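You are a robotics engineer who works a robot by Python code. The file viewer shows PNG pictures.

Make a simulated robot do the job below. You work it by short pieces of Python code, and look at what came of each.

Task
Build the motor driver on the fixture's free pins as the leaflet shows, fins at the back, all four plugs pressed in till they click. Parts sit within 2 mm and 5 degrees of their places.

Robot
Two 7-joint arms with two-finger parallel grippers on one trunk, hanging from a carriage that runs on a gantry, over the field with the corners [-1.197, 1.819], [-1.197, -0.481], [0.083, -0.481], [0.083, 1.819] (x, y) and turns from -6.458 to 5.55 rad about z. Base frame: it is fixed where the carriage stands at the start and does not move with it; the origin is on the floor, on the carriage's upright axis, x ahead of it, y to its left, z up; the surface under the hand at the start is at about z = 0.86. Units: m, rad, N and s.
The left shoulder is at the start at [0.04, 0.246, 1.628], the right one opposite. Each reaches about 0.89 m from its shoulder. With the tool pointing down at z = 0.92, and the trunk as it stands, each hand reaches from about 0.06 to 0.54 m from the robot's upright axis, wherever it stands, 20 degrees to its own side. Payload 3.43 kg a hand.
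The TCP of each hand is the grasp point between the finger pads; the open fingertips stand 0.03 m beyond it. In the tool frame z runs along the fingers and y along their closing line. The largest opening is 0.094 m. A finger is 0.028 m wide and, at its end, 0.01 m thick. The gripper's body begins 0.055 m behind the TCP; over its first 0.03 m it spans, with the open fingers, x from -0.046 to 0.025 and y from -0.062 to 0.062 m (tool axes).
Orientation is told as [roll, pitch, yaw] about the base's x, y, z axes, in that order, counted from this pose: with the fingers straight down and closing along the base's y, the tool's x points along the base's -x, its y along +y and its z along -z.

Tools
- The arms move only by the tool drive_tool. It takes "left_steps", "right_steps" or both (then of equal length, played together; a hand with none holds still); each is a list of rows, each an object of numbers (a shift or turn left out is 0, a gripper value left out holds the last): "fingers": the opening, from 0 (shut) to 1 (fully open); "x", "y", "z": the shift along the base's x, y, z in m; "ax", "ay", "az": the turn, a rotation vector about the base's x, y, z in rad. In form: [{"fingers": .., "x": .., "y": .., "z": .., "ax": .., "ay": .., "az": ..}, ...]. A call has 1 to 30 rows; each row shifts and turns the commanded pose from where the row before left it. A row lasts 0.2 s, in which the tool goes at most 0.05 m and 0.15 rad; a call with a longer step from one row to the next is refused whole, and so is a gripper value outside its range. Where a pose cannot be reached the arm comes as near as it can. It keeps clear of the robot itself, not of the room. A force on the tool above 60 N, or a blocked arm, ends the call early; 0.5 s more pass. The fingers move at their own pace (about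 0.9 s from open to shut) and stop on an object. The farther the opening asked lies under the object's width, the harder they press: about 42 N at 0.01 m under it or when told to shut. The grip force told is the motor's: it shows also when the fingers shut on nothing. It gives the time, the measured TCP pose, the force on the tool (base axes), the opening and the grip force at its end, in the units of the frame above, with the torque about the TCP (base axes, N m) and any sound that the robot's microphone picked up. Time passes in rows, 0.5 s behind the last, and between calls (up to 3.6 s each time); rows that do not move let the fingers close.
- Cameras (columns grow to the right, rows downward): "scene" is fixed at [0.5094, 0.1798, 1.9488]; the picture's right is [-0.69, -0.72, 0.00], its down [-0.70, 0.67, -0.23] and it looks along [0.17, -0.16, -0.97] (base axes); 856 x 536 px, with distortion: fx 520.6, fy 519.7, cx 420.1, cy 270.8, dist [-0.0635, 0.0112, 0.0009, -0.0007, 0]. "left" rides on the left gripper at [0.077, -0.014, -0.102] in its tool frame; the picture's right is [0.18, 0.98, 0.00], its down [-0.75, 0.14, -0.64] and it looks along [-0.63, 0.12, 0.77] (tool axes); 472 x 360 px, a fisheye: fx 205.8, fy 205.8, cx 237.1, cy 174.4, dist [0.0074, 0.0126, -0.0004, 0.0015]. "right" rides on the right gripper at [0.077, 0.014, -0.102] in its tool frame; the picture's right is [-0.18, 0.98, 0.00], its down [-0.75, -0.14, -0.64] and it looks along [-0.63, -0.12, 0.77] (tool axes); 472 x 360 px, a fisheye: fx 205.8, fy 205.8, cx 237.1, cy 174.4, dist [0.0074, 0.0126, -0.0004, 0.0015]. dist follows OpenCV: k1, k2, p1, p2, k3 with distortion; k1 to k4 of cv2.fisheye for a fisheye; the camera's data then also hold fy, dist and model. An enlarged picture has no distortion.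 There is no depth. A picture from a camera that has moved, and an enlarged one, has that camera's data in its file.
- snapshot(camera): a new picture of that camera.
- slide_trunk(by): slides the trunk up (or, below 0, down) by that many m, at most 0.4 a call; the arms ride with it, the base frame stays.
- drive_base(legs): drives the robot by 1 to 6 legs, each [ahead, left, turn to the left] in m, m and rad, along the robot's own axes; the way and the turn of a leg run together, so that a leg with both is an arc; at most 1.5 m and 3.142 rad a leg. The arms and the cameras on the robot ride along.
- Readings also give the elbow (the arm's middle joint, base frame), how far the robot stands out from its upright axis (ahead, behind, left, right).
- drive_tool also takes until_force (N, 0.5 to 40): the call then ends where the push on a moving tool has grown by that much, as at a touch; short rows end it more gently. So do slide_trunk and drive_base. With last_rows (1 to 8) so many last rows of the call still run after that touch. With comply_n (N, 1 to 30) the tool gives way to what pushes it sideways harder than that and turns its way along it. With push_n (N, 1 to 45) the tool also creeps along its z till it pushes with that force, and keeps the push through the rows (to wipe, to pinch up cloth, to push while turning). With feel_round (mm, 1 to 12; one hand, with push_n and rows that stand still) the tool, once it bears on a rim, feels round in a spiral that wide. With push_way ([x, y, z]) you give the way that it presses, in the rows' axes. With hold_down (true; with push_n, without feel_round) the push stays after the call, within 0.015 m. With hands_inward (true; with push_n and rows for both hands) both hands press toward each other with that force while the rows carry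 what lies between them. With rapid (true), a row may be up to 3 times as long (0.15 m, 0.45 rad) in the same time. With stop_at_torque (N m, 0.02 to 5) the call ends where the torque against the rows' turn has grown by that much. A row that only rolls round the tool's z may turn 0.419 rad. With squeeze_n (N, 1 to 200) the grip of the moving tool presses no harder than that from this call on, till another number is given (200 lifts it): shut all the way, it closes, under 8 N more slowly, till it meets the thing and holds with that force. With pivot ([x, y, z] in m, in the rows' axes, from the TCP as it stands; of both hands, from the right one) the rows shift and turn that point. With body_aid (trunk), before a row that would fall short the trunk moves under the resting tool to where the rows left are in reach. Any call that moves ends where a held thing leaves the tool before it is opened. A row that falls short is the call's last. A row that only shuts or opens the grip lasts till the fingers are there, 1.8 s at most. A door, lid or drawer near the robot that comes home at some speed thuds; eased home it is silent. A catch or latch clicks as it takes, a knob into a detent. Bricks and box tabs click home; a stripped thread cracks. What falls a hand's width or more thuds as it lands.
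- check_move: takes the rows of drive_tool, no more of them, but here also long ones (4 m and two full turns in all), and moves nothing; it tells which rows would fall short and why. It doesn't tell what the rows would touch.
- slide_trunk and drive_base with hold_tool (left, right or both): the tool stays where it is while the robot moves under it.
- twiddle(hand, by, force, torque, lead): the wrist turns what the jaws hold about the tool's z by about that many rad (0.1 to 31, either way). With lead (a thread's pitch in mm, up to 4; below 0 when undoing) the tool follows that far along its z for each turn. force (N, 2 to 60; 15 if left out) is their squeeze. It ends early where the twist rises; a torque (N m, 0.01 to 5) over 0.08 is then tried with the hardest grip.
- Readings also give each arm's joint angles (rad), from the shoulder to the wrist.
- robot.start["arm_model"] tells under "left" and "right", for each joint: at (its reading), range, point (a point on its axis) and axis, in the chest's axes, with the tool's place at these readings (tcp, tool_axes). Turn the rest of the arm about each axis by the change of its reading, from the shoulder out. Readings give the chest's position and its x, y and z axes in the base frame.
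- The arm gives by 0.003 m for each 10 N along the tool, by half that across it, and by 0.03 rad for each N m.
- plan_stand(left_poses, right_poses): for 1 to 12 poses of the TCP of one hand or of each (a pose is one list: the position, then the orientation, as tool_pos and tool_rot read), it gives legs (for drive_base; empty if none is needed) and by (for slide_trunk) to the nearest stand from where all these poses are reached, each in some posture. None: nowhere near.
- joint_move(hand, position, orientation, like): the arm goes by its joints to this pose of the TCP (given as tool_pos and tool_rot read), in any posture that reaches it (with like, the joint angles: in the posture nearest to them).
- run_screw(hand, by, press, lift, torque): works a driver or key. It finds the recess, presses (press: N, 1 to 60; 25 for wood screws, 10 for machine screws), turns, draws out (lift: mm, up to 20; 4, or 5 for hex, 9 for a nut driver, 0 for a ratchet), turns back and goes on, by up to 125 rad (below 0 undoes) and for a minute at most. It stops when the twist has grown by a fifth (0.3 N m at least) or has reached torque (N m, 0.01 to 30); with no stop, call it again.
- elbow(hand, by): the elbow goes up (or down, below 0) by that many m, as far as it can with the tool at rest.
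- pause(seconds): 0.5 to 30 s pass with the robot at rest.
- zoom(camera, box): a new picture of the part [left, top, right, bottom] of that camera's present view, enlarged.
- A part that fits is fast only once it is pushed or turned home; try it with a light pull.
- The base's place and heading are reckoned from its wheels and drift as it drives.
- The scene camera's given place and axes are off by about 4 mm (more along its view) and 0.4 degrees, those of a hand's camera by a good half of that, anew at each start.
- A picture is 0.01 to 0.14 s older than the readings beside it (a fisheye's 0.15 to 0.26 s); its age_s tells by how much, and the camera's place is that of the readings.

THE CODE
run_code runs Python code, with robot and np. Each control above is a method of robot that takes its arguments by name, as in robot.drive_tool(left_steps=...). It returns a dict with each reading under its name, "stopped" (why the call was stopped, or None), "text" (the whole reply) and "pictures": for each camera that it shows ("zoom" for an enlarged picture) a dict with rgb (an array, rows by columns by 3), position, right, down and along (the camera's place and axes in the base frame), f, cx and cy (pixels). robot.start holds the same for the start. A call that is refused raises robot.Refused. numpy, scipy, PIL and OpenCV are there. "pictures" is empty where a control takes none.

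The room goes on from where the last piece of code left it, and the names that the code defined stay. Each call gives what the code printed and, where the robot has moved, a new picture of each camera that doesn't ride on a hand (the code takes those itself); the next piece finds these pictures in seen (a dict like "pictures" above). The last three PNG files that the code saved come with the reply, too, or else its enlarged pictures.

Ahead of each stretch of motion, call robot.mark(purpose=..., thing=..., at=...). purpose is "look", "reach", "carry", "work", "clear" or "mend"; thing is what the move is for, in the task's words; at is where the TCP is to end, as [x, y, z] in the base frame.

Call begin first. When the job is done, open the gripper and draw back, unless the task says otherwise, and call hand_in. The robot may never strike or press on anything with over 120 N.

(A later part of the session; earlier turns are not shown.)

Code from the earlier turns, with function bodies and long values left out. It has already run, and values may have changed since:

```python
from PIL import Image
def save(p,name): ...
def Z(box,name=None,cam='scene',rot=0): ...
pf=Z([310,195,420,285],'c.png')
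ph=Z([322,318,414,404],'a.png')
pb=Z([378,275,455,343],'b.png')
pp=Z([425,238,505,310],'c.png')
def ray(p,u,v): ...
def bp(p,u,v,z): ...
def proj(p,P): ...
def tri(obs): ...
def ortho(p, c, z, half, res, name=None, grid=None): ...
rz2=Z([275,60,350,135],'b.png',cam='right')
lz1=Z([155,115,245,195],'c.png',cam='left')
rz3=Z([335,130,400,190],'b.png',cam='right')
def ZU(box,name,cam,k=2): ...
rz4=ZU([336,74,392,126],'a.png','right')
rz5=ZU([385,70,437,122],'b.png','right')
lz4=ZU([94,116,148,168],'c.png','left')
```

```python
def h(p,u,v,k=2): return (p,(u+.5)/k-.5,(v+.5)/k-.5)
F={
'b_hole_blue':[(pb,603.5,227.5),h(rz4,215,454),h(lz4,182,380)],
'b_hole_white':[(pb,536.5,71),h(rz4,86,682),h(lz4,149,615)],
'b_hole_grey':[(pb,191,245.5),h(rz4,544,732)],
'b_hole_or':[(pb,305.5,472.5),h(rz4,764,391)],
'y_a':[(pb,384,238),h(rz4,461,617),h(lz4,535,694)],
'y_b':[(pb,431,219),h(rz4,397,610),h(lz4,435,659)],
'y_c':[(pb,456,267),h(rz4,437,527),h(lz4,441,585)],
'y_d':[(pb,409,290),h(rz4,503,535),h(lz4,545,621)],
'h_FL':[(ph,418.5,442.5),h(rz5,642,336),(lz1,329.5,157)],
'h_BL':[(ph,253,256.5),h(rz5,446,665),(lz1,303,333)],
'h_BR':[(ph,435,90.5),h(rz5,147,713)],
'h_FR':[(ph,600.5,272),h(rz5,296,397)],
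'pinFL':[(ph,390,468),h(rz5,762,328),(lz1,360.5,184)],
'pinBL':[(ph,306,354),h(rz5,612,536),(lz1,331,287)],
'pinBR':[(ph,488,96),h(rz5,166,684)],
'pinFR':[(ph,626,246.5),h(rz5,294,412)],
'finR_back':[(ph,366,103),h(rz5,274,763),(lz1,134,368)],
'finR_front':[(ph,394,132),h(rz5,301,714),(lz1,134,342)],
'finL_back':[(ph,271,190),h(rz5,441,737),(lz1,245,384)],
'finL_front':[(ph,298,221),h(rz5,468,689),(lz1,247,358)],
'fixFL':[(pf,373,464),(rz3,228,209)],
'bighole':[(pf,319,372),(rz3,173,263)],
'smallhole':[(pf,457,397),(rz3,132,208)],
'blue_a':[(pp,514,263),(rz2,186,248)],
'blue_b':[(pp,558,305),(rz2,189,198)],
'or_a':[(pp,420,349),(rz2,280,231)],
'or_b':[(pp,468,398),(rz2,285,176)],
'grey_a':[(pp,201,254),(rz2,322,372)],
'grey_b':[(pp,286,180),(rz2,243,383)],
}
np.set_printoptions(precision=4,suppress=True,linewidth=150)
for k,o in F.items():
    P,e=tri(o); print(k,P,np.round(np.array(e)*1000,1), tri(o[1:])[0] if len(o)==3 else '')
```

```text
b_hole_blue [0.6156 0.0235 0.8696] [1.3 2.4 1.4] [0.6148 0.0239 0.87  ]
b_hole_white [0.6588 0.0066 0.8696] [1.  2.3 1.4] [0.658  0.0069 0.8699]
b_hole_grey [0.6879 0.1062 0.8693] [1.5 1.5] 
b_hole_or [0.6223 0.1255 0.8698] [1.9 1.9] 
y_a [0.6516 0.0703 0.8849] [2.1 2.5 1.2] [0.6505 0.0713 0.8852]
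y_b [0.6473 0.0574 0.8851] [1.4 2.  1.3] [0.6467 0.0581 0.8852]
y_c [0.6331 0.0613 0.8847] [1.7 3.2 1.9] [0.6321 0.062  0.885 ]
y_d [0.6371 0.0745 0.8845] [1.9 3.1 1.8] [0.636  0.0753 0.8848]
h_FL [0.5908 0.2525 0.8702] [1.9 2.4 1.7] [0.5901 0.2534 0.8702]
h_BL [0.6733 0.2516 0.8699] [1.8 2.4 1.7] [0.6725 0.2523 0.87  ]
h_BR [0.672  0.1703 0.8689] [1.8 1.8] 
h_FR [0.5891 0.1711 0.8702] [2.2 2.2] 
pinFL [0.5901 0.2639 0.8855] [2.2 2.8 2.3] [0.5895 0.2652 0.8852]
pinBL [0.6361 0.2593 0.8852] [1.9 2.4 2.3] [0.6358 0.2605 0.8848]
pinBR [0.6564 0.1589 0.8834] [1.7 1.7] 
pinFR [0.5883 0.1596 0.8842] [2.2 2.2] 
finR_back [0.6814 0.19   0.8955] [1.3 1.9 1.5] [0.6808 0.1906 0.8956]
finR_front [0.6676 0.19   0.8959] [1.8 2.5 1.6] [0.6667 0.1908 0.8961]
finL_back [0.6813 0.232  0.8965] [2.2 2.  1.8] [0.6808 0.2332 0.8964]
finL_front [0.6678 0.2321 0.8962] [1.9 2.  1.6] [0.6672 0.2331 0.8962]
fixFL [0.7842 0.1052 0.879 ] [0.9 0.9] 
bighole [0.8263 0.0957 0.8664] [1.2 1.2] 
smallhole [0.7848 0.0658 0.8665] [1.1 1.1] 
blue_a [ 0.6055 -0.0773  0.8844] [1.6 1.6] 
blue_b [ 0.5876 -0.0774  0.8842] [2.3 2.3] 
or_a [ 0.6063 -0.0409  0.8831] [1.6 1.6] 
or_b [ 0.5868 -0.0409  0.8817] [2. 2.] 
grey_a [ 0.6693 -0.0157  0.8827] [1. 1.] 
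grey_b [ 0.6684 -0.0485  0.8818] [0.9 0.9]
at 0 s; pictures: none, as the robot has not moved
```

```python
from scipy.spatial.transform import Rotation as Rot
from scipy.optimize import least_squares
d=np.deg2rad
def poses(y1):
    return [[0.6745,0.211,0.903,0,0,y1],[0.869,0.065,0.905,0,0,y1],[0.869,0.065,0.97,0,0,y1],[0.642,0.066,0.902,0,0,d(73.7)],[0.817,0.065,0.92,0,0,d(-90)],
       [0.662,-0.032,0.90,0,0,d(-90)],[0.597,-0.093,0.90,0,0,d(-90)],[0.84,0.037,0.925,0,0,d(-90)],[0.84,0.093,0.98,0,0,d(-90)],[0.89,0.065,0.97,0,0,y1]]
for y1 in (d(90),d(-90)):
    print('L',robot.plan_stand(left_poses=poses(y1))['text'])
    print('R',robot.plan_stand(right_poses=poses(y1))['text'])
AM=robot.start['arm_model']
R0t=np.diag([-1.,1,-1])
def Rtool(rpy): return Rot.from_euler('xyz',rpy).as_matrix()@R0t
def fk(side,q):
    m=AM[side]; R=np.eye(3); t=np.zeros(3); pts=[]
    for i in range(7):
        a=np.array(m['axis'][i]); a=a/np.linalg.norm(a); p=np.array(m['point'][i])
        pts.append(R@p+t)
        Ri=Rot.from_rotvec(a*(q[i]-m['at'][i])).as_matrix()
        t=R@(p-Ri@p)+t; R=R@Ri
    return R@np.array(m['tcp'])+t,R@np.array(m['tool_axes']).T,np.array(pts)
def ik(side,pose,chest,hd,q0):
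    Rc=Rot.from_euler('z',hd).as_matrix(); P=Rc.T@(np.array(pose[:3])-chest); Rt=Rc.T@Rtool(pose[3:])
    rg=np.array(AM[side]['range'])
    def f(q):
        p,R,_=fk(side,q); return np.r_[(p-P)*10,Rot.from_matrix(R@Rt.T).as_rotvec()*3,0.02*(q-q0)]
    s=least_squares(f,np.clip(q0,rg[:,0]+.06,rg[:,1]-.06),bounds=(rg[:,0]+.05,rg[:,1]-.05))
    return s.x,np.linalg.norm(s.fun[:6]),Rc@fk(side,s.x)[2][3]+chest
for side,chest,hd in (('left',(0.075,-0.10,1.35),d(-45)),('right',(0.075,0.22,1.35),d(45))):
    q=np.array(AM[side]['at'])
    for ps in poses(d(90)):
        q,e,el=ik(side,ps,np.array(chest),hd,q); print(side,np.round(q,2),round(e,3),np.round(el,2))
```

```text
L legs: [[0.0798, 0.0, 0.0], [0.0, 0.0, -1.047]]
by: -0.4
R legs: [[0.0798, 0.075, 0.0], [0.0, 0.0, 1.047]]
by: -0.5
L legs: [[0.0798, 0.0, 0.0], [0.0, 0.0, -1.047]]
by: -0.4
R legs: [[0.0798, 0.075, 0.0], [0.0, 0.0, 1.047]]
by: -0.5
left [-0.09  0.24  0.92  1.69  0.72 -1.91  0.74] 0.0 [0.34 0.13 1.03]
left [ 0.54  0.46  0.59  0.92  0.58 -1.63  1.05] 0.0 [0.52 0.04 1.11]
left [ 0.51  0.52  0.51  1.08  0.6  -1.82  1.08] 0.0 [0.52 0.06 1.11]
left [-0.16  0.14  0.58  1.92  0.63 -1.92  0.91] 0.0 [0.3  0.11 1.02]
left [ 0.4   0.33  0.94  1.27 -0.64 -1.81 -1.13] 0.0 [0.47 0.04 1.07]
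left [ 0.17 -0.12  0.86  1.82 -0.65 -1.91 -1.01] 0.0 [ 0.32 -0.02  1.02]
left [ 0.04 -0.24  0.68  1.96 -0.67 -1.92 -0.83] 0.0 [ 0.26 -0.02  1.02]
left [ 0.46  0.37  0.84  1.16 -0.6  -1.77 -1.09] 0.0 [0.49 0.04 1.08]
left [ 0.5   0.41  0.98  1.26 -0.63 -1.92 -1.2 ] 0.0 [0.5  0.04 1.09]
left [ 0.66  0.56  0.43  0.85  0.85 -1.74  0.84] 0.0 [0.55 0.04 1.15]
right [ 0.14 -0.03  0.59  1.76 -0.35 -1.88 -1.03] 0.0 [0.34 0.12 1.02]
right [ 0.49  0.47  0.75  0.97 -0.35 -1.64 -1.29] 0.0 [0.51 0.06 1.1 ]
right [ 0.53  0.45  0.78  1.13 -0.37 -1.82 -1.3 ] 0.0 [0.51 0.07 1.11]
right [ 0.04 -0.1   0.94  1.94 -0.3  -1.89 -1.15] 0.0 [0.29 0.1  1.01]
right [ 0.35  0.43  0.47  1.21  0.87 -1.82  0.9 ] 0.001 [0.48 0.06 1.08]
right [-0.16  0.25  0.7   1.77  0.93 -1.95  0.78] 0.0 [ 0.33 -0.02  1.03]
right [-0.29  0.13  0.88  1.9   0.93 -1.96  0.62] 0.0 [ 0.27 -0.03  1.03]
right [ 0.41  0.46  0.56  1.12  0.75 -1.77  0.92] 0.0 [0.5  0.06 1.09]
right [ 0.43  0.5   0.38  1.24  0.77 -1.94  1.05] 0.0 [0.5  0.06 1.1 ]
right [ 0.64  0.56  0.8   0.88 -0.79 -1.75 -0.94] 0.0 [0.55 0.06 1.14]
at 0 s; pictures: scene
```

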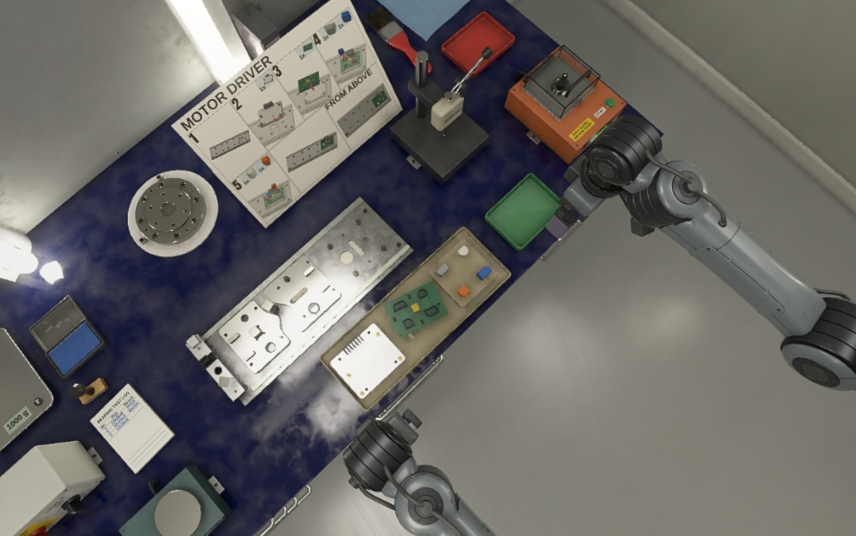

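```python
lz5=Z([42,110,98,165],None,'left')
ortho(ph,(0.632,0.211),0.870,(0.062,0.075),0.00015,'a.png',grid=0.02)
ortho(pb,(0.642,0.066),0.877,(0.06,0.07),0.00014,'b.png',grid=0.02)
ortho(pp,(0.63,-0.06),0.884,(0.06,0.07),0.00014,'c.png',grid=0.02);
```

```text
at 0 s; pictures: a.png, b.png, c.png
```

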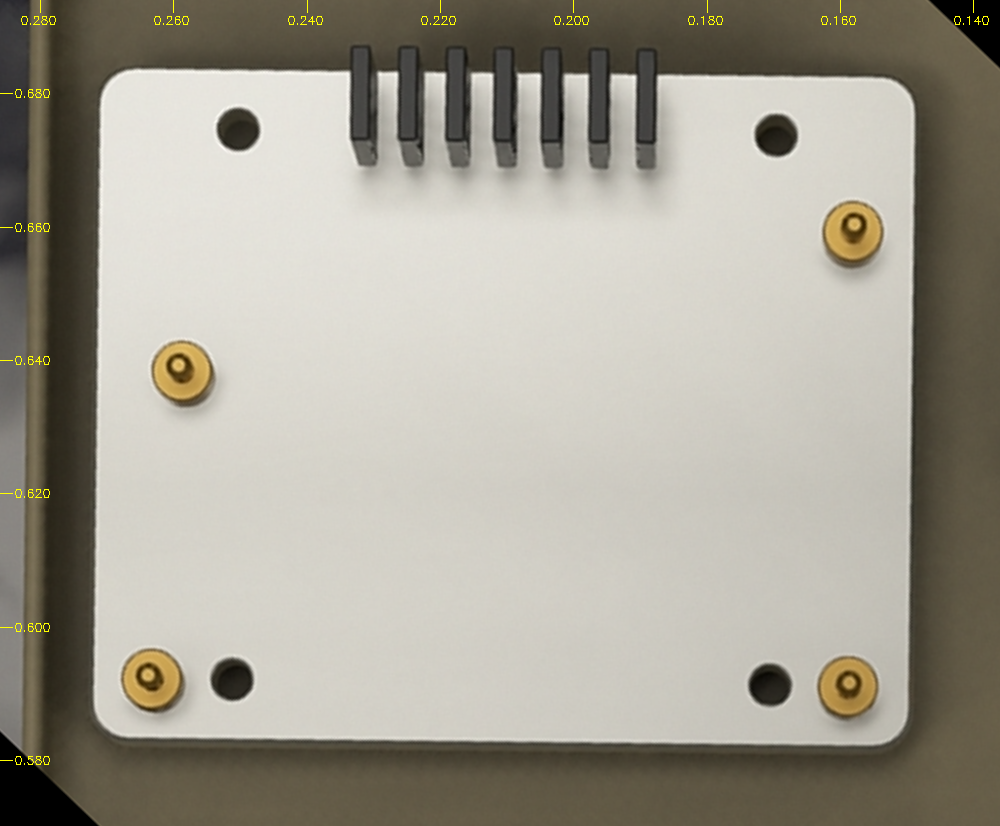

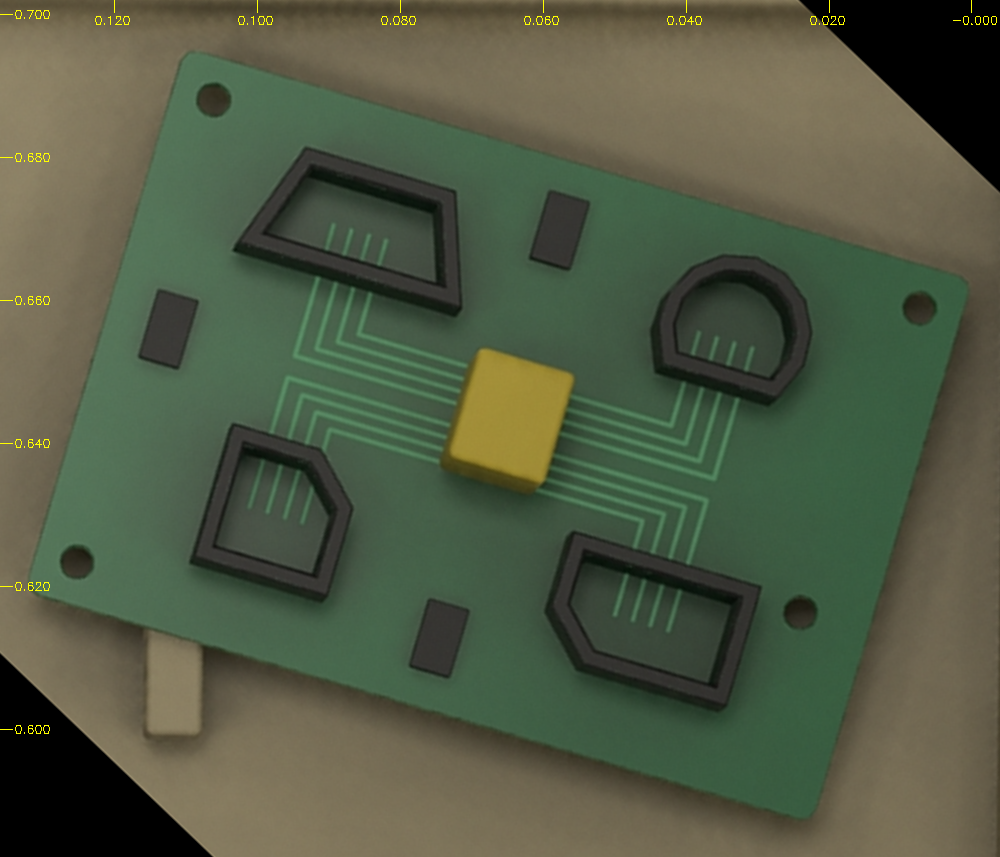

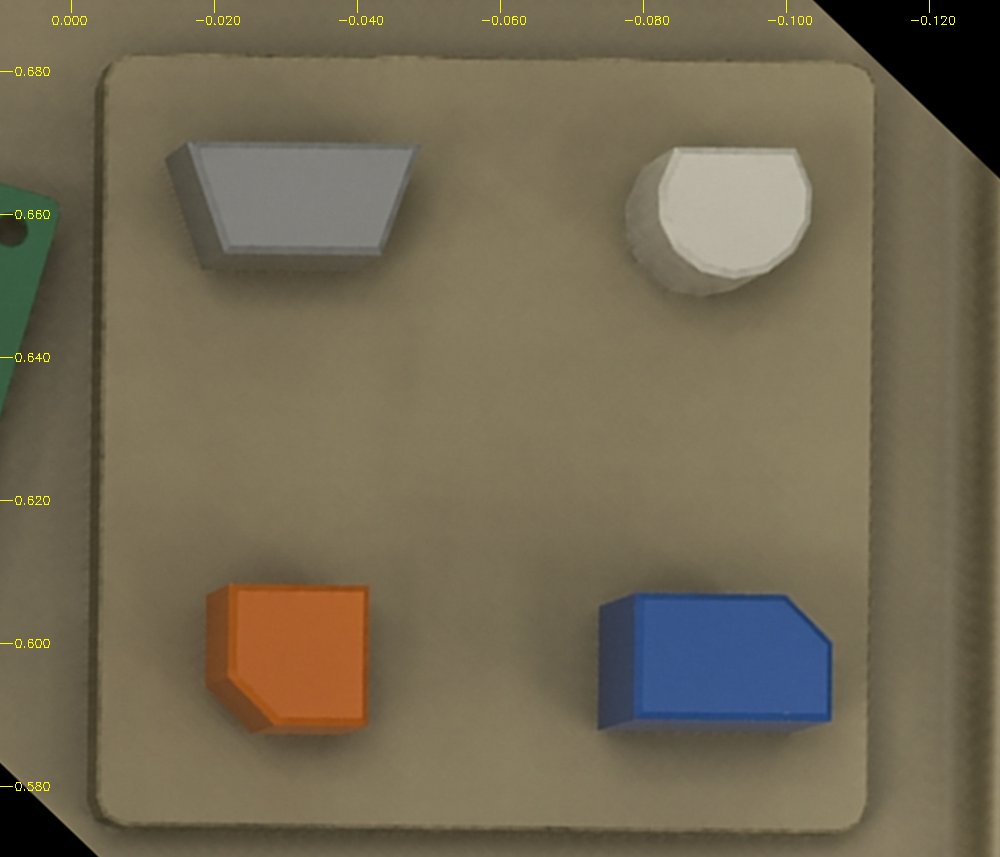

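```python
from scipy.ndimage import map_coordinates, gaussian_filter1d
from scipy.optimize import minimize
def samp(p,P):
    uv=proj(p,P.reshape(-1,3))
    if 'fl' not in p: p['fl']=p['rgb'].astype(float)
    return np.stack([map_coordinates(p['fl'][...,c],[uv[:,1],uv[:,0]],order=1,mode='nearest') for c in range(3)],-1).reshape(P.shape[:-1]+(3,))
def fitcirc(p,c,r,search=0.001,R=np.eye(3),freer=True,e=0.0002):
    a=np.linspace(0,2*np.pi,72,endpoint=False); U=np.stack([np.cos(a),np.sin(a),0*a],-1)@R.T; c=np.array(c,float)
    def sc(x):
        cc=c+R@np.array([x[0],x[1],0])*1e-3; rr=r+(np.clip(x[2],-.4,.4)*1e-3 if freer else 0)
        g=np.linalg.norm(samp(p,cc+U*(rr+e))-samp(p,cc+U*(rr-e)),axis=-1); return -np.mean(np.sqrt(g))
    g=np.arange(-search*1e3,search*1e3+.01,0.2)
    best=min(((sc([x,y,0]),x,y) for x in g for y in g))
    x0=np.array([best[1],best[2],0.]); s=minimize(sc,x0,method='Nelder-Mead',options=dict(initial_simplex=x0+np.r_[np.zeros((1,3)),np.eye(3)*.12],xatol=.005))
    return c+R@np.array([s.x[0],s.x[1],0])*1e-3, r+s.x[2]*1e-3, -s.fun
SC={}
for k,p,u,v,z,r in [('hFL',ph,418.5,442.5,.870,.0032),('hBL',ph,253,256.5,.870,.0032),('hBR',ph,435,90.5,.870,.0032),('hFR',ph,600.5,272,.870,.0032),
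  ('sFL',ph,392,469,.878,.0045),('sBL',ph,308,355,.878,.0045),('sBR',ph,489,97,.878,.0045),('sFR',ph,627,248,.878,.0045),
  ('bBL',pb,603.5,227.5,.8697,.0024),('bFL',pb,536.5,71,.8697,.0024),('bFR',pb,191,245.5,.8697,.0024),('bBR',pb,305.5,472.5,.8697,.0024),
  ('fFL',pf,374.5,467,.873,.006),('fBL',pf,221,307,.873,.006),('fBR',pf,386,161,.873,.006),('fFR',pf,539,317,.873,.006),('fbig',pf,319,372,.8665,.014)]:
    c,rr,s=fitcirc(p,bp(p,u,v,z),r); SC[k]=(p,c); print(k,c,round(rr*1000,2),round(s,1))
for g in 'hsbf':
    print(g,[round(1000*np.linalg.norm(SC[g+a][1]-SC[g+b][1]),2) for a,b in (('FL','FR'),('BL','BR'),('FL','BL'),('FR','BR'),('FL','BR'),('FR','BL'))])
ortho(pf,(0.828,0.065),0.873,(0.06,0.06),0.00014,'a.png',grid=0.02);
```

```text
hFL [0.5922 0.2512 0.87  ] 3.22 13.2
hBL [0.6747 0.2503 0.87  ] 3.23 14.0
hBR [0.6737 0.1696 0.87  ] 3.21 13.4
hFR [0.5913 0.1705 0.87  ] 3.21 12.7
sFL [0.5918 0.2629 0.878 ] 4.41 10.3
sBL [0.6377 0.2584 0.878 ] 4.42 10.2
sBR [0.6585 0.1582 0.878 ] 4.37 9.7
sFR [0.5908 0.159  0.878 ] 4.43 9.2
bBL [0.617  0.0229 0.8697] 2.42 6.5
bFL [0.6599 0.0061 0.8697] 2.42 6.3
bFR [0.6893 0.1057 0.8697] 2.46 8.0
bBR [0.6241 0.1249 0.8697] 2.43 8.0
fFL [0.7859 0.1047 0.873 ] 6.23 9.7
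fBL [0.8685 0.1049 0.873 ] 6.22 7.3
fBR [0.8687 0.0239 0.873 ] 6.11 6.3
fFR [0.7861 0.0237 0.873 ] 6.13 5.9
fbig [0.8262 0.0956 0.8665] 14.06 8.4
h [np.float64(80.68), np.float64(80.7), np.float64(82.49), np.float64(82.46), np.float64(115.37), np.float64(115.39)]
s [np.float64(103.88), np.float64(102.34), np.float64(46.06), np.float64(67.78), np.float64(124.16), np.float64(109.87)]
b [np.float64(103.78), np.float64(102.25), np.float64(46.11), np.float64(67.95), np.float64(124.06), np.float64(109.9)]
f [np.float64(80.95), np.float64(80.97), np.float64(82.58), np.float64(82.61), np.float64(115.59), np.float64(115.72)]
at 0 s; pictures: a.png
```

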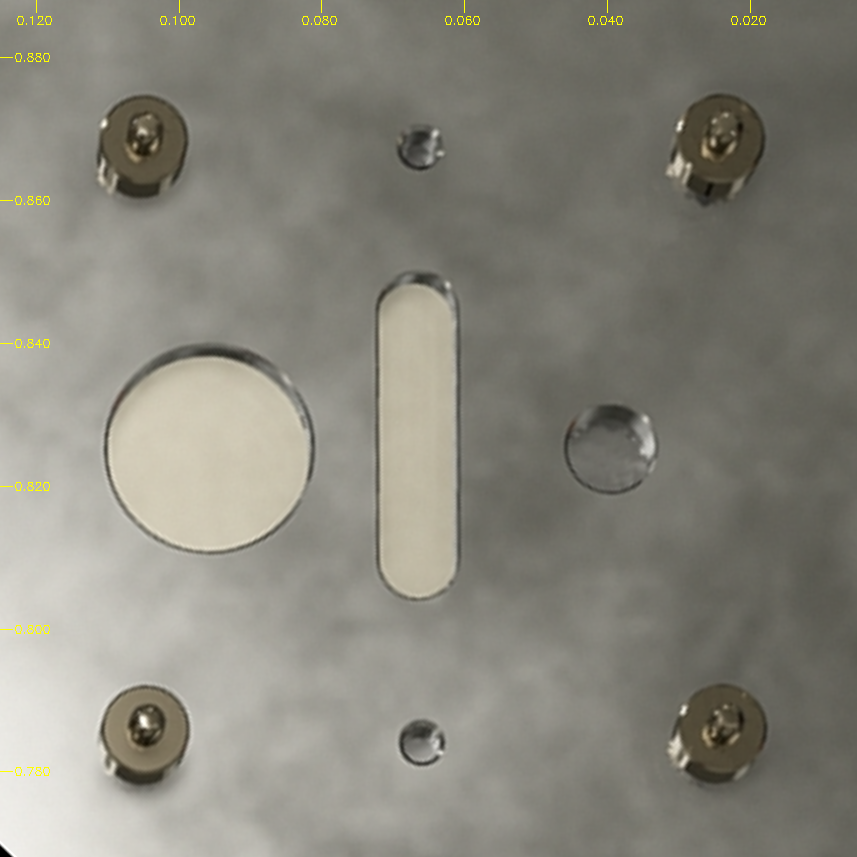

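```python
th=0.96; V=np.array([[np.sin(th),-(1-np.cos(th))],[1-np.cos(th),np.sin(th)]])/th
al=np.linalg.solve(V,[0.074,0.10]); print(al)
robot.mark(purpose='reach',thing='heat sink with the fins',at=[0.6745,0.211,0.904])
last=robot.drive_base(legs=[[float(al[0]),float(al[1]),th]]); print(last['text'])
```

```text
[0.1162 0.0567]
time_s: 2.7
left_tool_pos: [0.1356, 0.6544, 1.0842]
left_tool_rot: [-0.003, 0.001, 0.953]
left_ft_force: [0.0, 0.2, 1.0]
left_wrist_torque: [-0.01, -0.03, -0.01]
left_gripper_width: 0.0939
left_grasp_force: 0.0
left_joint angles: [0.162, 0.007, 0.051, 1.422, 0.028, -1.585, -0.08]
left_elbow: [-0.0574, 0.3461, 1.2997]
right_tool_pos: [0.5602, 0.4195, 1.1731]
right_tool_rot: [-0.001, 0.001, 0.955]
right_ft_force: [1.0, 0.0, -0.9]
right_wrist_torque: [-0.01, 0.0, 0.01]
right_gripper_width: 0.0939
right_grasp_force: 0.2
right_joint angles: [0.339, -0.017, -0.084, 1.442, 0.051, -1.782, 0.037]
right_elbow: [0.3765, 0.1091, 1.3195]
trunk travel left (down, up): [-0.781, 0.0]
robot x, y, heading: [0.0776, 0.0995, 0.957]
stands out: [0.586, 0.094, 0.333, 0.304]
chest position: [0.0749, 0.1004, 1.6273]
chest axes: [[0.578, 0.816, 0.0002], [-0.816, 0.578, 0.0002], [0.0001, -0.0003, 1.0]]
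at 3 s; pictures: scene
```

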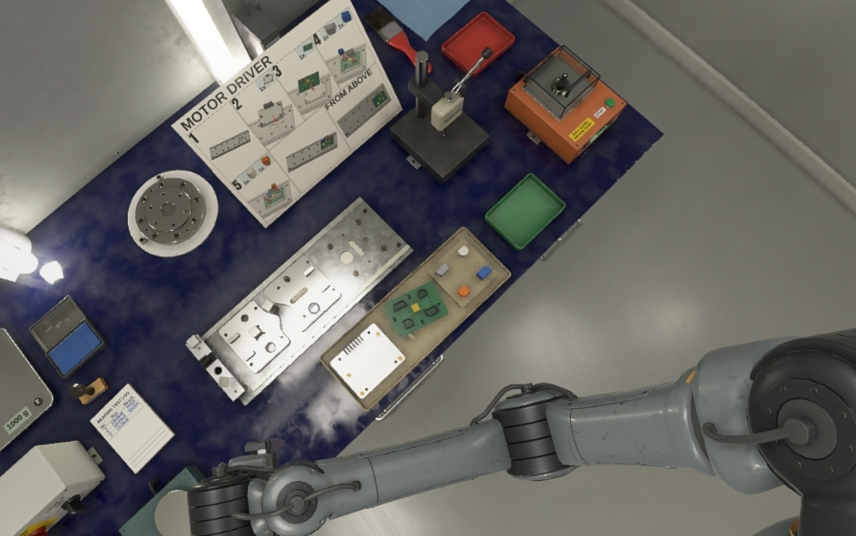

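```python
def pos(r=None): return np.array((r or last)['right_tool_pos'],float)
def rot(r=None): return Rot.from_euler('xyz',(r or last)['right_tool_rot'])
def brief(r):
    print('t',r['time_s'],'pos',r['right_tool_pos'],'rot',r['right_tool_rot'],'F',r['right_ft_force'],'T',r['right_wrist_torque'],'w',r['right_gripper_width'],'g',r['right_grasp_force'],'stop',r['stopped'])
    print('  q',r['right_joint angles'],'chest',r['chest position'])
    for l in r['text'].split('\n'):
        if not l.startswith(('left_','right_tool','right_ft_force:','right_wrist','right_gr','right_joint','right_elbow','time_s','trunk travel','robot x','stands out','chest')): print('  >',l)
def mkrows(Ps,Rs,fs=None):
    rows=[]
    for i in range(1,len(Ps)):
        dp=Ps[i]-Ps[i-1]; dr=(Rs[i]*Rs[i-1].inv()).as_rotvec()
        row=dict(x=float(dp[0]),y=float(dp[1]),z=float(dp[2]),ax=float(dr[0]),ay=float(dr[1]),az=float(dr[2]))
        if fs is not None and fs[i-1] is not None: row['fingers']=float(fs[i-1])
        rows.append(row)
    return rows
from math import comb
def path(P1,R1=None,n=8,via=(),width=None,P0=None,R0_=None,rwin=(0,1),fstart=0):
    # Bezier path with eased speed
    P0=pos() if P0 is None else np.array(P0,float); Ra=rot() if R0_ is None else R0_
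    if R1 is None: R1=Ra
    elif not isinstance(R1,Rot): R1=Rot.from_euler('xyz',R1)
    C=np.array([P0,*via,P1],float); m=len(C)-1; t=np.linspace(0,1,400)
    B=sum(comb(m,k)*(t**k*(1-t)**(m-k))[:,None]*C[k] for k in range(m+1))
    s=np.r_[0,np.cumsum(np.linalg.norm(np.diff(B,axis=0),axis=1))]+t*1e-9
    v=np.minimum(1,np.minimum(np.arange(n)+.7,n-np.arange(n)-.3)/2.5); e=np.r_[0,np.cumsum(v)]/v.sum()
    Ps=np.stack([np.interp(e*s[-1],s,B[:,i]) for i in range(3)],-1)
    rv=(R1*Ra.inv()).as_rotvec(); er=np.clip((e-rwin[0])/(rwin[1]-rwin[0]),0,1)
    Rs=[Rot.from_rotvec(rv*x)*Ra for x in er]
    return mkrows(Ps,Rs,None if width is None else [width/0.094 if i>=fstart else None for i in range(n)])
LOG=[]
def run(rows,**kw):
    global last
    last=robot.drive_tool(right_steps=rows,**kw); LOG.append(last); brief(last); return last
def snap(name=None):
    p=robot.snapshot(camera='right')['pictures']['right']
    if name: Image.fromarray(p['rgb']).resize((944,720),Image.BICUBIC).save(name)
    return p
def zat(full,P,px=70,name=None,cam='right',k=2):
    u,v=proj(full,P)[0]; H,W=full['rgb'].shape[:2]
    u=np.clip(u,px/2,W-px/2); v=np.clip(v,px/2,H-px/2)
    box=[int(u-px/2),int(v-px/2),int(u+px/2),int(v+px/2)]
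    return ZU(box,name,cam,k) if name else Z(box,None,cam)
print(seen['scene']['position'])
rows=path([0.6735,0.211,1.195],[0,0,d(89.4)],n=8,width=0.036)
print(robot.check_move(right_steps=rows)['text'])
run(rows)
V1=snap('a.png')
```

```text
[0.5094 0.1798 1.9488]
right hand would fall short: row 3, 4, 5, 6, 7, 8 (row 3: the arm would meet the robot's body; short by 0.031 m and 0.07 rad; another posture of the arm reaches the last pose; with body_aid the robot looks for a place from which the rows are in reach)
t 5.5 pos [0.5837, 0.3761, 1.1764] rot [0.002, 0.0, 1.079] F [0.2, 0.5, -0.3] T [-0.02, -0.01, 0.0] w 0.0358 g 0.0 stop None
  q [0.356, -0.127, 0.332, 1.461, -0.878, -1.868, 0.457] chest [0.0749, 0.1001, 1.6269]
  > right hand out of reach, approached as far as the arm can: row 3 (row 3: the arm would meet the robot's body; short by 0.029 m and 0.07 rad)
  > right joints allow a turn about the tool's z of: [4.014, 0.0]
at 6 s; pictures: scene, a.png
```

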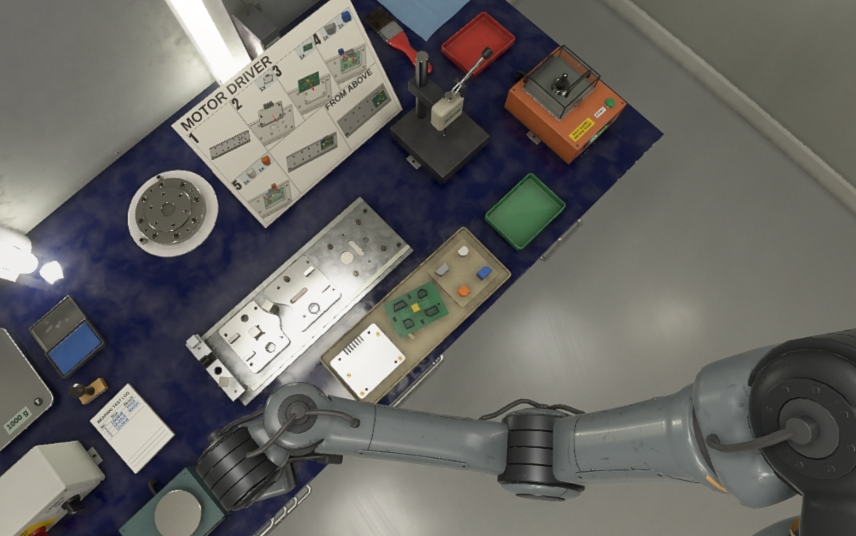

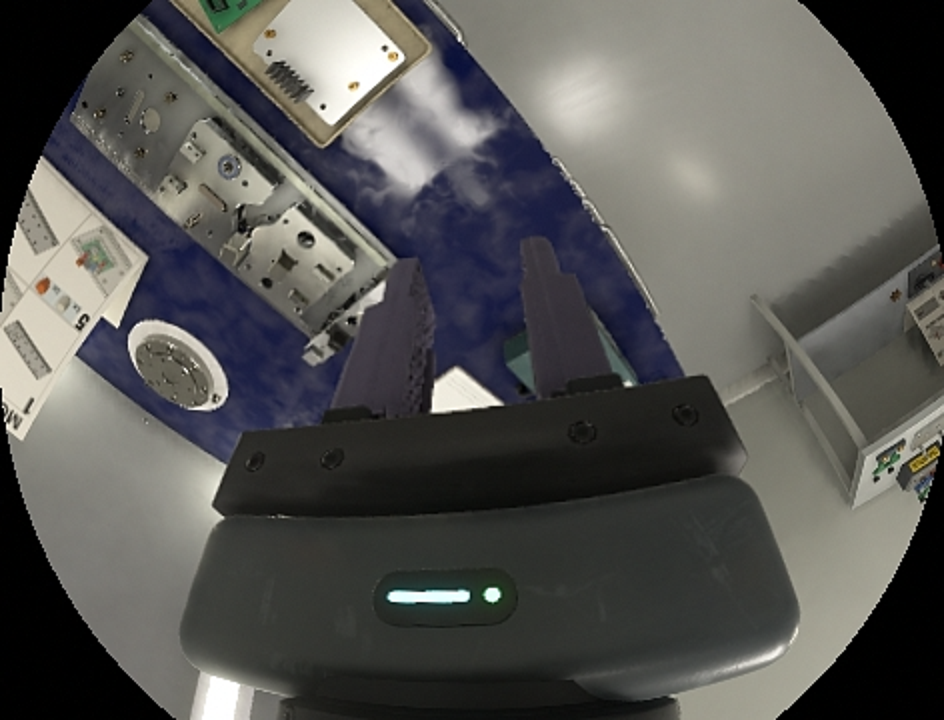

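```python
def chk(rows):
    r=robot.check_move(right_steps=rows); return r['text']
r=robot.check_move(right_steps=path([0.6735,0.211,1.0],[0,0,d(89.4)],n=9)); print({k:v for k,v in r.items()})
for z in (1.15,1.1,1.05,1.0,0.97):
    for rw in ((0,1),(0.4,1)):
        print(z,rw,chk(path([0.6735,0.211,z],[0,0,d(89.4)],n=9,rwin=rw)))
print(chk(path([0.6735,0.211,1.0],[0,0,d(-90.6)],n=22)))
```

```text
{'stopped': None, 'text': 'every row is in reach', 'every row is in reach': '', 'pictures': {}}
1.15 (0, 1) right hand would fall short: row 1, 2, 3, 4, 5, 6, 7, 8, 9 (row 1: the arm would meet the robot's body; short by 0.007 m and 0.017 rad; another posture of the arm reaches the last pose; with body_aid the robot looks for a place from which the rows are in reach)
1.15 (0.4, 1) right hand would fall short: row 1, 2, 3, 4, 5, 6, 7, 8, 9 (row 1: the arm would meet the robot's body; short by 0.006 m and 0.0 rad; another posture of the arm reaches the last pose; with body_aid the robot looks for a place from which the rows are in reach)
1.1 (0, 1) right hand would fall short: row 1, 2, 3, 4, 5, 6, 7, 8, 9 (row 1: the arm would meet the robot's body; short by 0.007 m and 0.017 rad; another posture of the arm reaches the last pose; with body_aid the robot looks for a place from which the rows are in reach)
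1.1 (0.4, 1) every row is in reach
1.05 (0, 1) every row is in reach
1.05 (0.4, 1) every row is in reach
1.0 (0, 1) every row is in reach
1.0 (0.4, 1) every row is in reach
0.97 (0, 1) every row is in reach
0.97 (0.4, 1) every row is in reach
every row is in reach
at 6 s; pictures: scene
```

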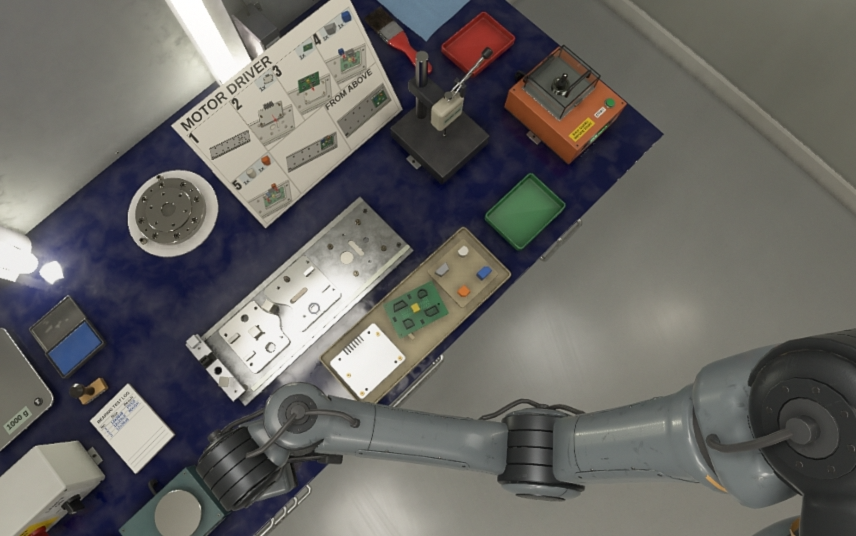

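```python
def seq(wps,dz):
    P=pos(); y=last['right_tool_rot'][2]; rows=[]
    for w in wps:
        Q=np.array(w[:3])+[0,0,dz if len(w)==4 else 0]; rows.append(dict(x=float(Q[0]-P[0]),y=float(Q[1]-P[1]),z=float(Q[2]-P[2]),az=float(d(w[3])-y))); P=Q; y=d(w[3])
    return rows
def job(y1):
    return [(0.6735,0.211,0.96,y1,0),(0.6735,0.211,0.96,y1),(0.6735,0.211,0.904,y1),(0.6735,0.211,0.95,y1),(0.869,0.065,0.95,y1),(0.869,0.065,0.91,y1),(0.869,0.065,0.96,y1),
     (0.642,0.066,0.95,74),(0.642,0.066,0.90,74),(0.642,0.066,0.95,74),(0.817,0.065,0.97,-90),(0.817,0.065,0.92,-90),(0.817,0.065,0.96,-90),
     (0.662,-0.032,0.95,-90),(0.662,-0.032,0.90,-90),(0.662,-0.032,0.95,-90),(0.797,0.037,0.96,-90),(0.797,0.037,0.92,-90),(0.797,0.037,0.96,-90),
     (0.597,-0.093,0.94,-90),(0.597,-0.093,0.90,-90),(0.597,-0.093,0.94,-90),(0.84,0.093,0.97,-90),(0.84,0.093,0.92,-90)]
for y1 in (90,-90):
  for dz in (0.17,0.19,0.21,0.24):
    print(y1,dz,chk(seq(job(y1),dz)))
```

```text
90 0.17 right hand would fall short: row 2 (row 2: the arm would meet the robot's body; short by 0.012 m and 0.0 rad; another posture of the arm reaches the last pose; with body_aid the robot looks for a place from which the rows are in reach)
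90 0.19 right hand would fall short: row 11, 12, 13, 14, 15, 16, 17, 18, 19, 20, 21, 22, 23 (row 11: joint 5, 7 at its end (1 is at the shoulder); short by 0.049 m and 0.803 rad; another posture of the arm reaches the last pose; with body_aid the robot looks for a place from which the rows are in reach)
90 0.21 right hand would fall short: row 2, 11, 12, 13, 14, 15, 16, 17, 18, 19, 20, 21, 22, 23, 24 (row 2: the arm would meet the robot's body; short by 0.053 m and 0.0 rad; another posture of the arm reaches the last pose; with body_aid the robot looks for a place from which the rows are in reach)
90 0.24 right hand would fall short: row 2, 11, 12, 13, 14, 15, 16, 17, 18, 19, 20, 21, 22, 23, 24 (row 2: the arm would meet the robot's body; short by 0.083 m and 0.0 rad; another posture of the arm reaches the last pose; with body_aid the robot looks for a place from which the rows are in reach)
-90 0.17 every row is in reach
-90 0.19 right hand would fall short: row 8, 9, 10, 11 (row 8: the arm would meet the robot's body; short by 0.069 m and 0.873 rad; another posture of the arm reaches the last pose; with body_aid the robot looks for a place from which the rows are in reach)
-90 0.21 right hand would fall short: row 8, 9, 10, 11 (row 8: the arm would meet the robot's body; short by 0.085 m and 1.065 rad; another posture of the arm reaches the last pose; with body_aid the robot looks for a place from which the rows are in reach)
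-90 0.24 right hand would fall short: row 8, 9, 10, 11 (row 8: the arm would meet the robot's body; short by 0.098 m and 1.239 rad; another posture of the arm reaches the last pose; with body_aid the robot looks for a place from which the rows are in reach)
at 6 s; pictures: scene
```

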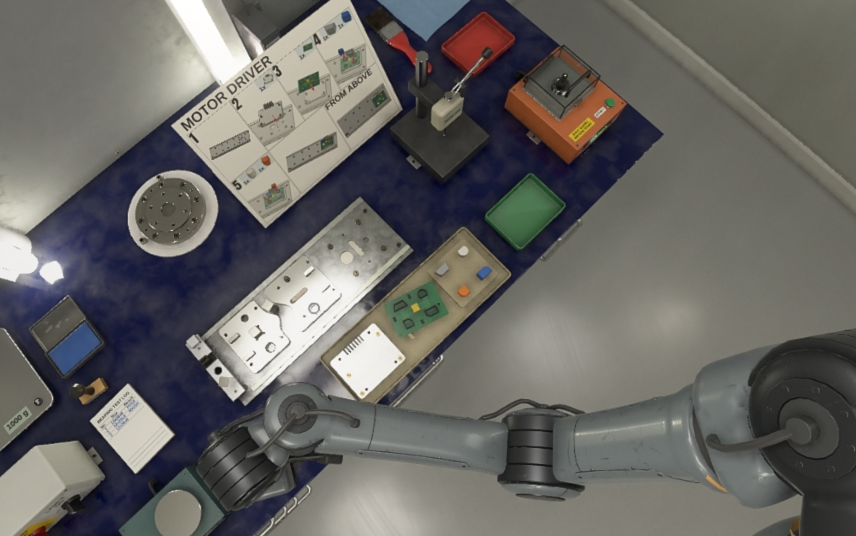

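```python
V1z=[zat(V1,[0.632,0.211,0.87],78),zat(V1,[0.827,0.065,0.87],78)]
for z in (1.13,1.12,1.115,1.11):
    for vz in (z,z-0.02):
        for rw in ((0.2,1),(0.5,1)):
            print(z,vz,rw,chk(path([0.6735,0.211,z],[0,0,d(89.4)],n=8,via=[[0.60,0.345,vz]],rwin=rw))[:110])
```

```text
1.13 1.13 (0.2, 1) right hand would fall short: row 6 (row 6: the arm would meet the robot's body; short by 0.021 m and 0.07 rad;
1.13 1.13 (0.5, 1) right hand would fall short: row 6 (row 6: the arm would meet the robot's body; short by 0.009 m and 0.035 rad
1.13 1.1099999999999999 (0.2, 1) right hand would fall short: row 7 (row 7: the arm would meet the robot's body; short by 0.02 m and 0.052 rad;
1.13 1.1099999999999999 (0.5, 1) right hand would fall short: row 7 (row 7: the arm would meet the robot's body; short by 0.02 m and 0.087 rad;
1.12 1.12 (0.2, 1) every row is in reach
1.12 1.12 (0.5, 1) every row is in reach
1.12 1.1 (0.2, 1) every row is in reach
1.12 1.1 (0.5, 1) every row is in reach
1.115 1.115 (0.2, 1) every row is in reach
1.115 1.115 (0.5, 1) every row is in reach
1.115 1.095 (0.2, 1) every row is in reach
1.115 1.095 (0.5, 1) every row is in reach
1.11 1.11 (0.2, 1) every row is in reach
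1.11 1.11 (0.5, 1) every row is in reach
1.11 1.09 (0.2, 1) every row is in reach
1.11 1.09 (0.5, 1) every row is in reach
at 6 s; pictures: scene, 059_zoom.png, 060_zoom.png
```

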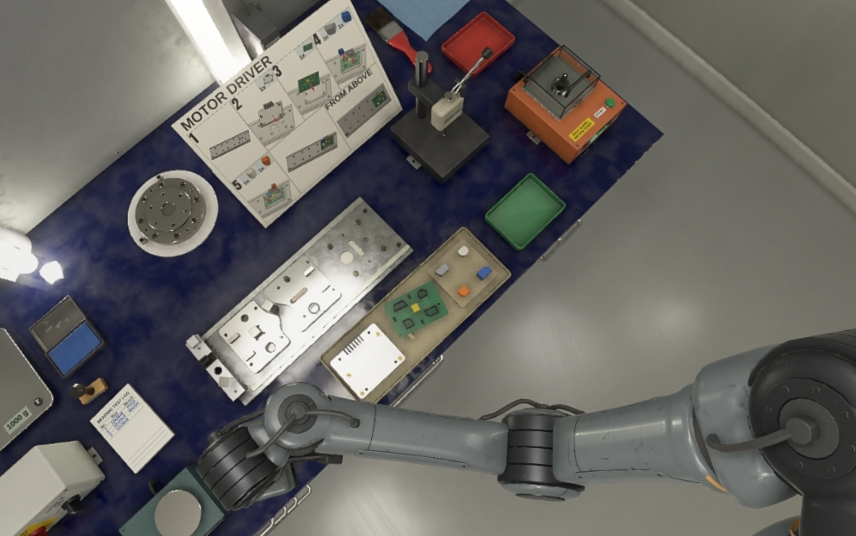

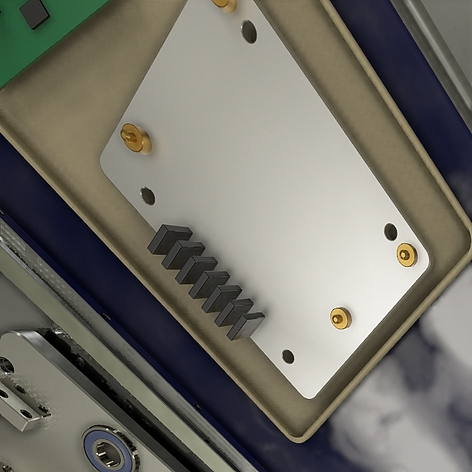

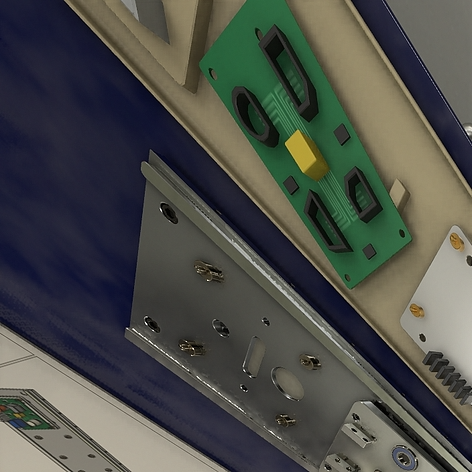

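```python
def go(rows,**kw):
    t=chk(rows)
    if not t.startswith('every row'): raise RuntimeError(t)
    return run(rows,**kw)
VIEWS=[dict(r=last,full=V1,z=V1z)]
def view(pts,px=70,name=None):
    f=snap(name); v=dict(r=last,full=f,z=[zat(f,P,px) for P in pts]); VIEWS.append(v); return v
def sheet(ps,name,cols=3):
    ims=[p['rgb'] if isinstance(p,dict) else p for p in ps]
    while len(ims)%cols: ims.append(np.zeros_like(ims[0]))
    Image.fromarray(np.vstack([np.hstack(ims[i:i+cols]) for i in range(0,len(ims),cols)])).save(name)
go(path([0.6735,0.211,1.115],[0,0,d(89.4)],n=7,via=[[0.60,0.345,1.115]],rwin=(0.2,1)))
v=view([[0.66,0.18,0.87],[0.595,0.175,0.87],[0.6,0.245,0.87],[0.8,0.065,0.87],[0.85,0.09,0.87],[0.65,0.1,0.87]],name='a.png'); sheet(v['z'],'b.png')
```

```text
t 7.4 pos [0.6717, 0.2106, 1.1171] rot [-0.003, -0.001, 1.56] F [0.7, -0.2, -0.5] T [0.01, -0.02, -0.01] w 0.0358 g 0.0 stop None
  q [0.262, 0.017, 0.726, 1.428, -1.192, -1.74, -0.133] chest [0.0748, 0.1, 1.6269]
  > right joints allow a turn about the tool's z of: [5.061, -2.967]
at 7 s; pictures: scene, a.png, b.png
```

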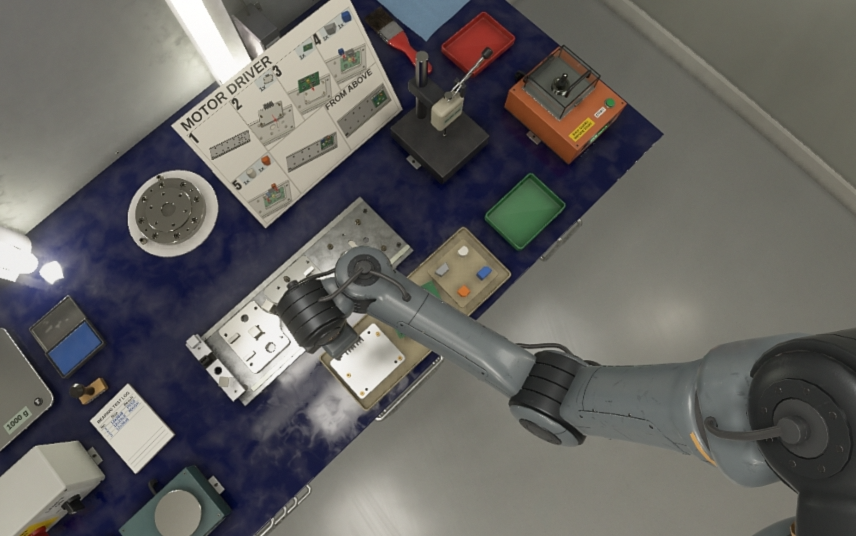

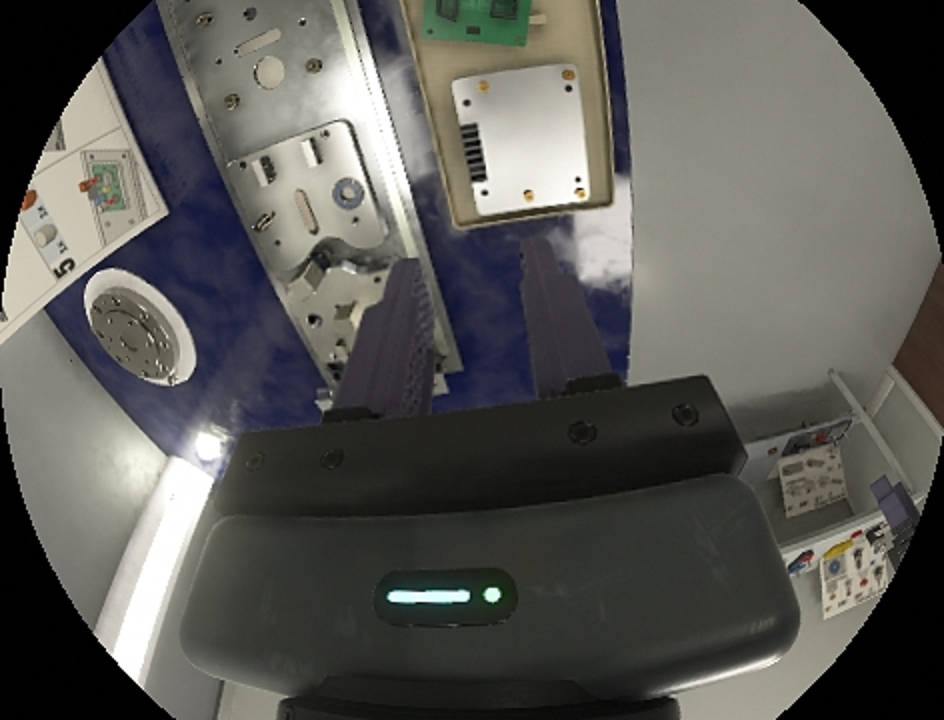

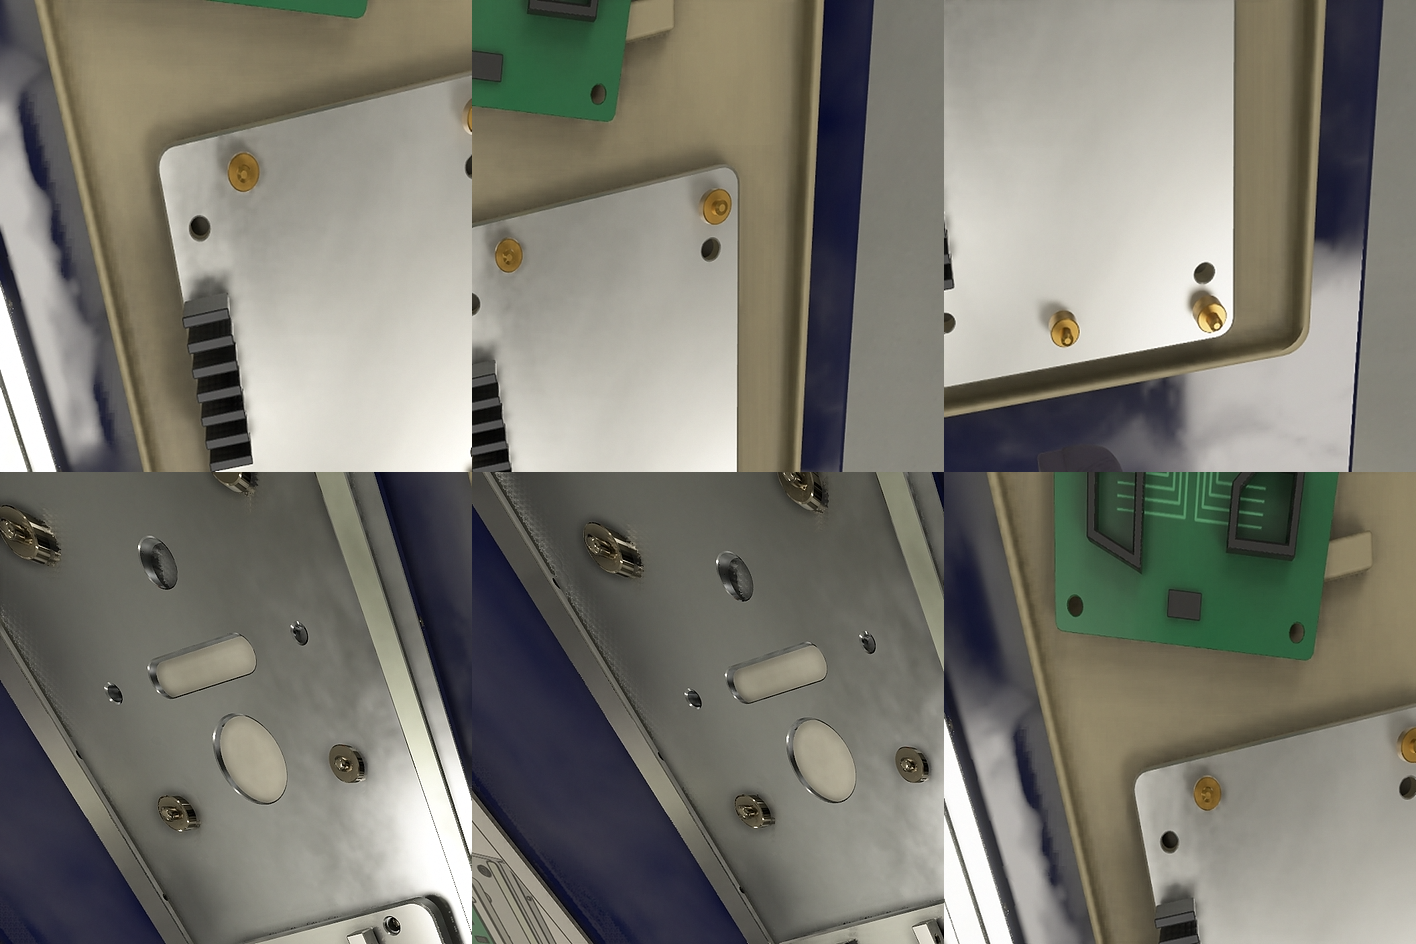

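```python
v['z'].append(zat(v['full'],[0.66,0.24,0.87]))
last=robot.slide_trunk(by=-0.175); LOG.append(last); brief(last)
v=view([[0.665,0.165,0.87],[0.595,0.168,0.87],[0.6,0.25,0.87],[0.6735,0.211,0.896],[0.79,0.1,0.87],[0.85,0.1,0.87]],name='a.png'); sheet(v['z'],'b.png')
print([ (z['position'],z['along']) for z in v['z'][:3]], v['full']['position'])
```

```text
t 10.1 pos [0.6718, 0.2117, 0.9424] rot [-0.002, 0.0, 1.558] F [-0.3, 1.0, -0.1] T [0.02, -0.01, 0.02] w 0.0358 g 0.0 stop None
  q [0.257, 0.019, 0.719, 1.429, -1.171, -1.737, -0.143] chest [0.0759, 0.1008, 1.453]
[(array([0.658 , 0.134 , 1.0455]), array([ 0.1268,  0.6301, -0.7661])), (array([0.658 , 0.134 , 1.0455]), array([ 0.1268,  0.6301, -0.7661])), (array([0.658 , 0.134 , 1.0455]), array([ 0.1268,  0.6301, -0.7661]))] [0.658  0.134  1.0455]
at 10 s; pictures: scene, a.png, b.png
```

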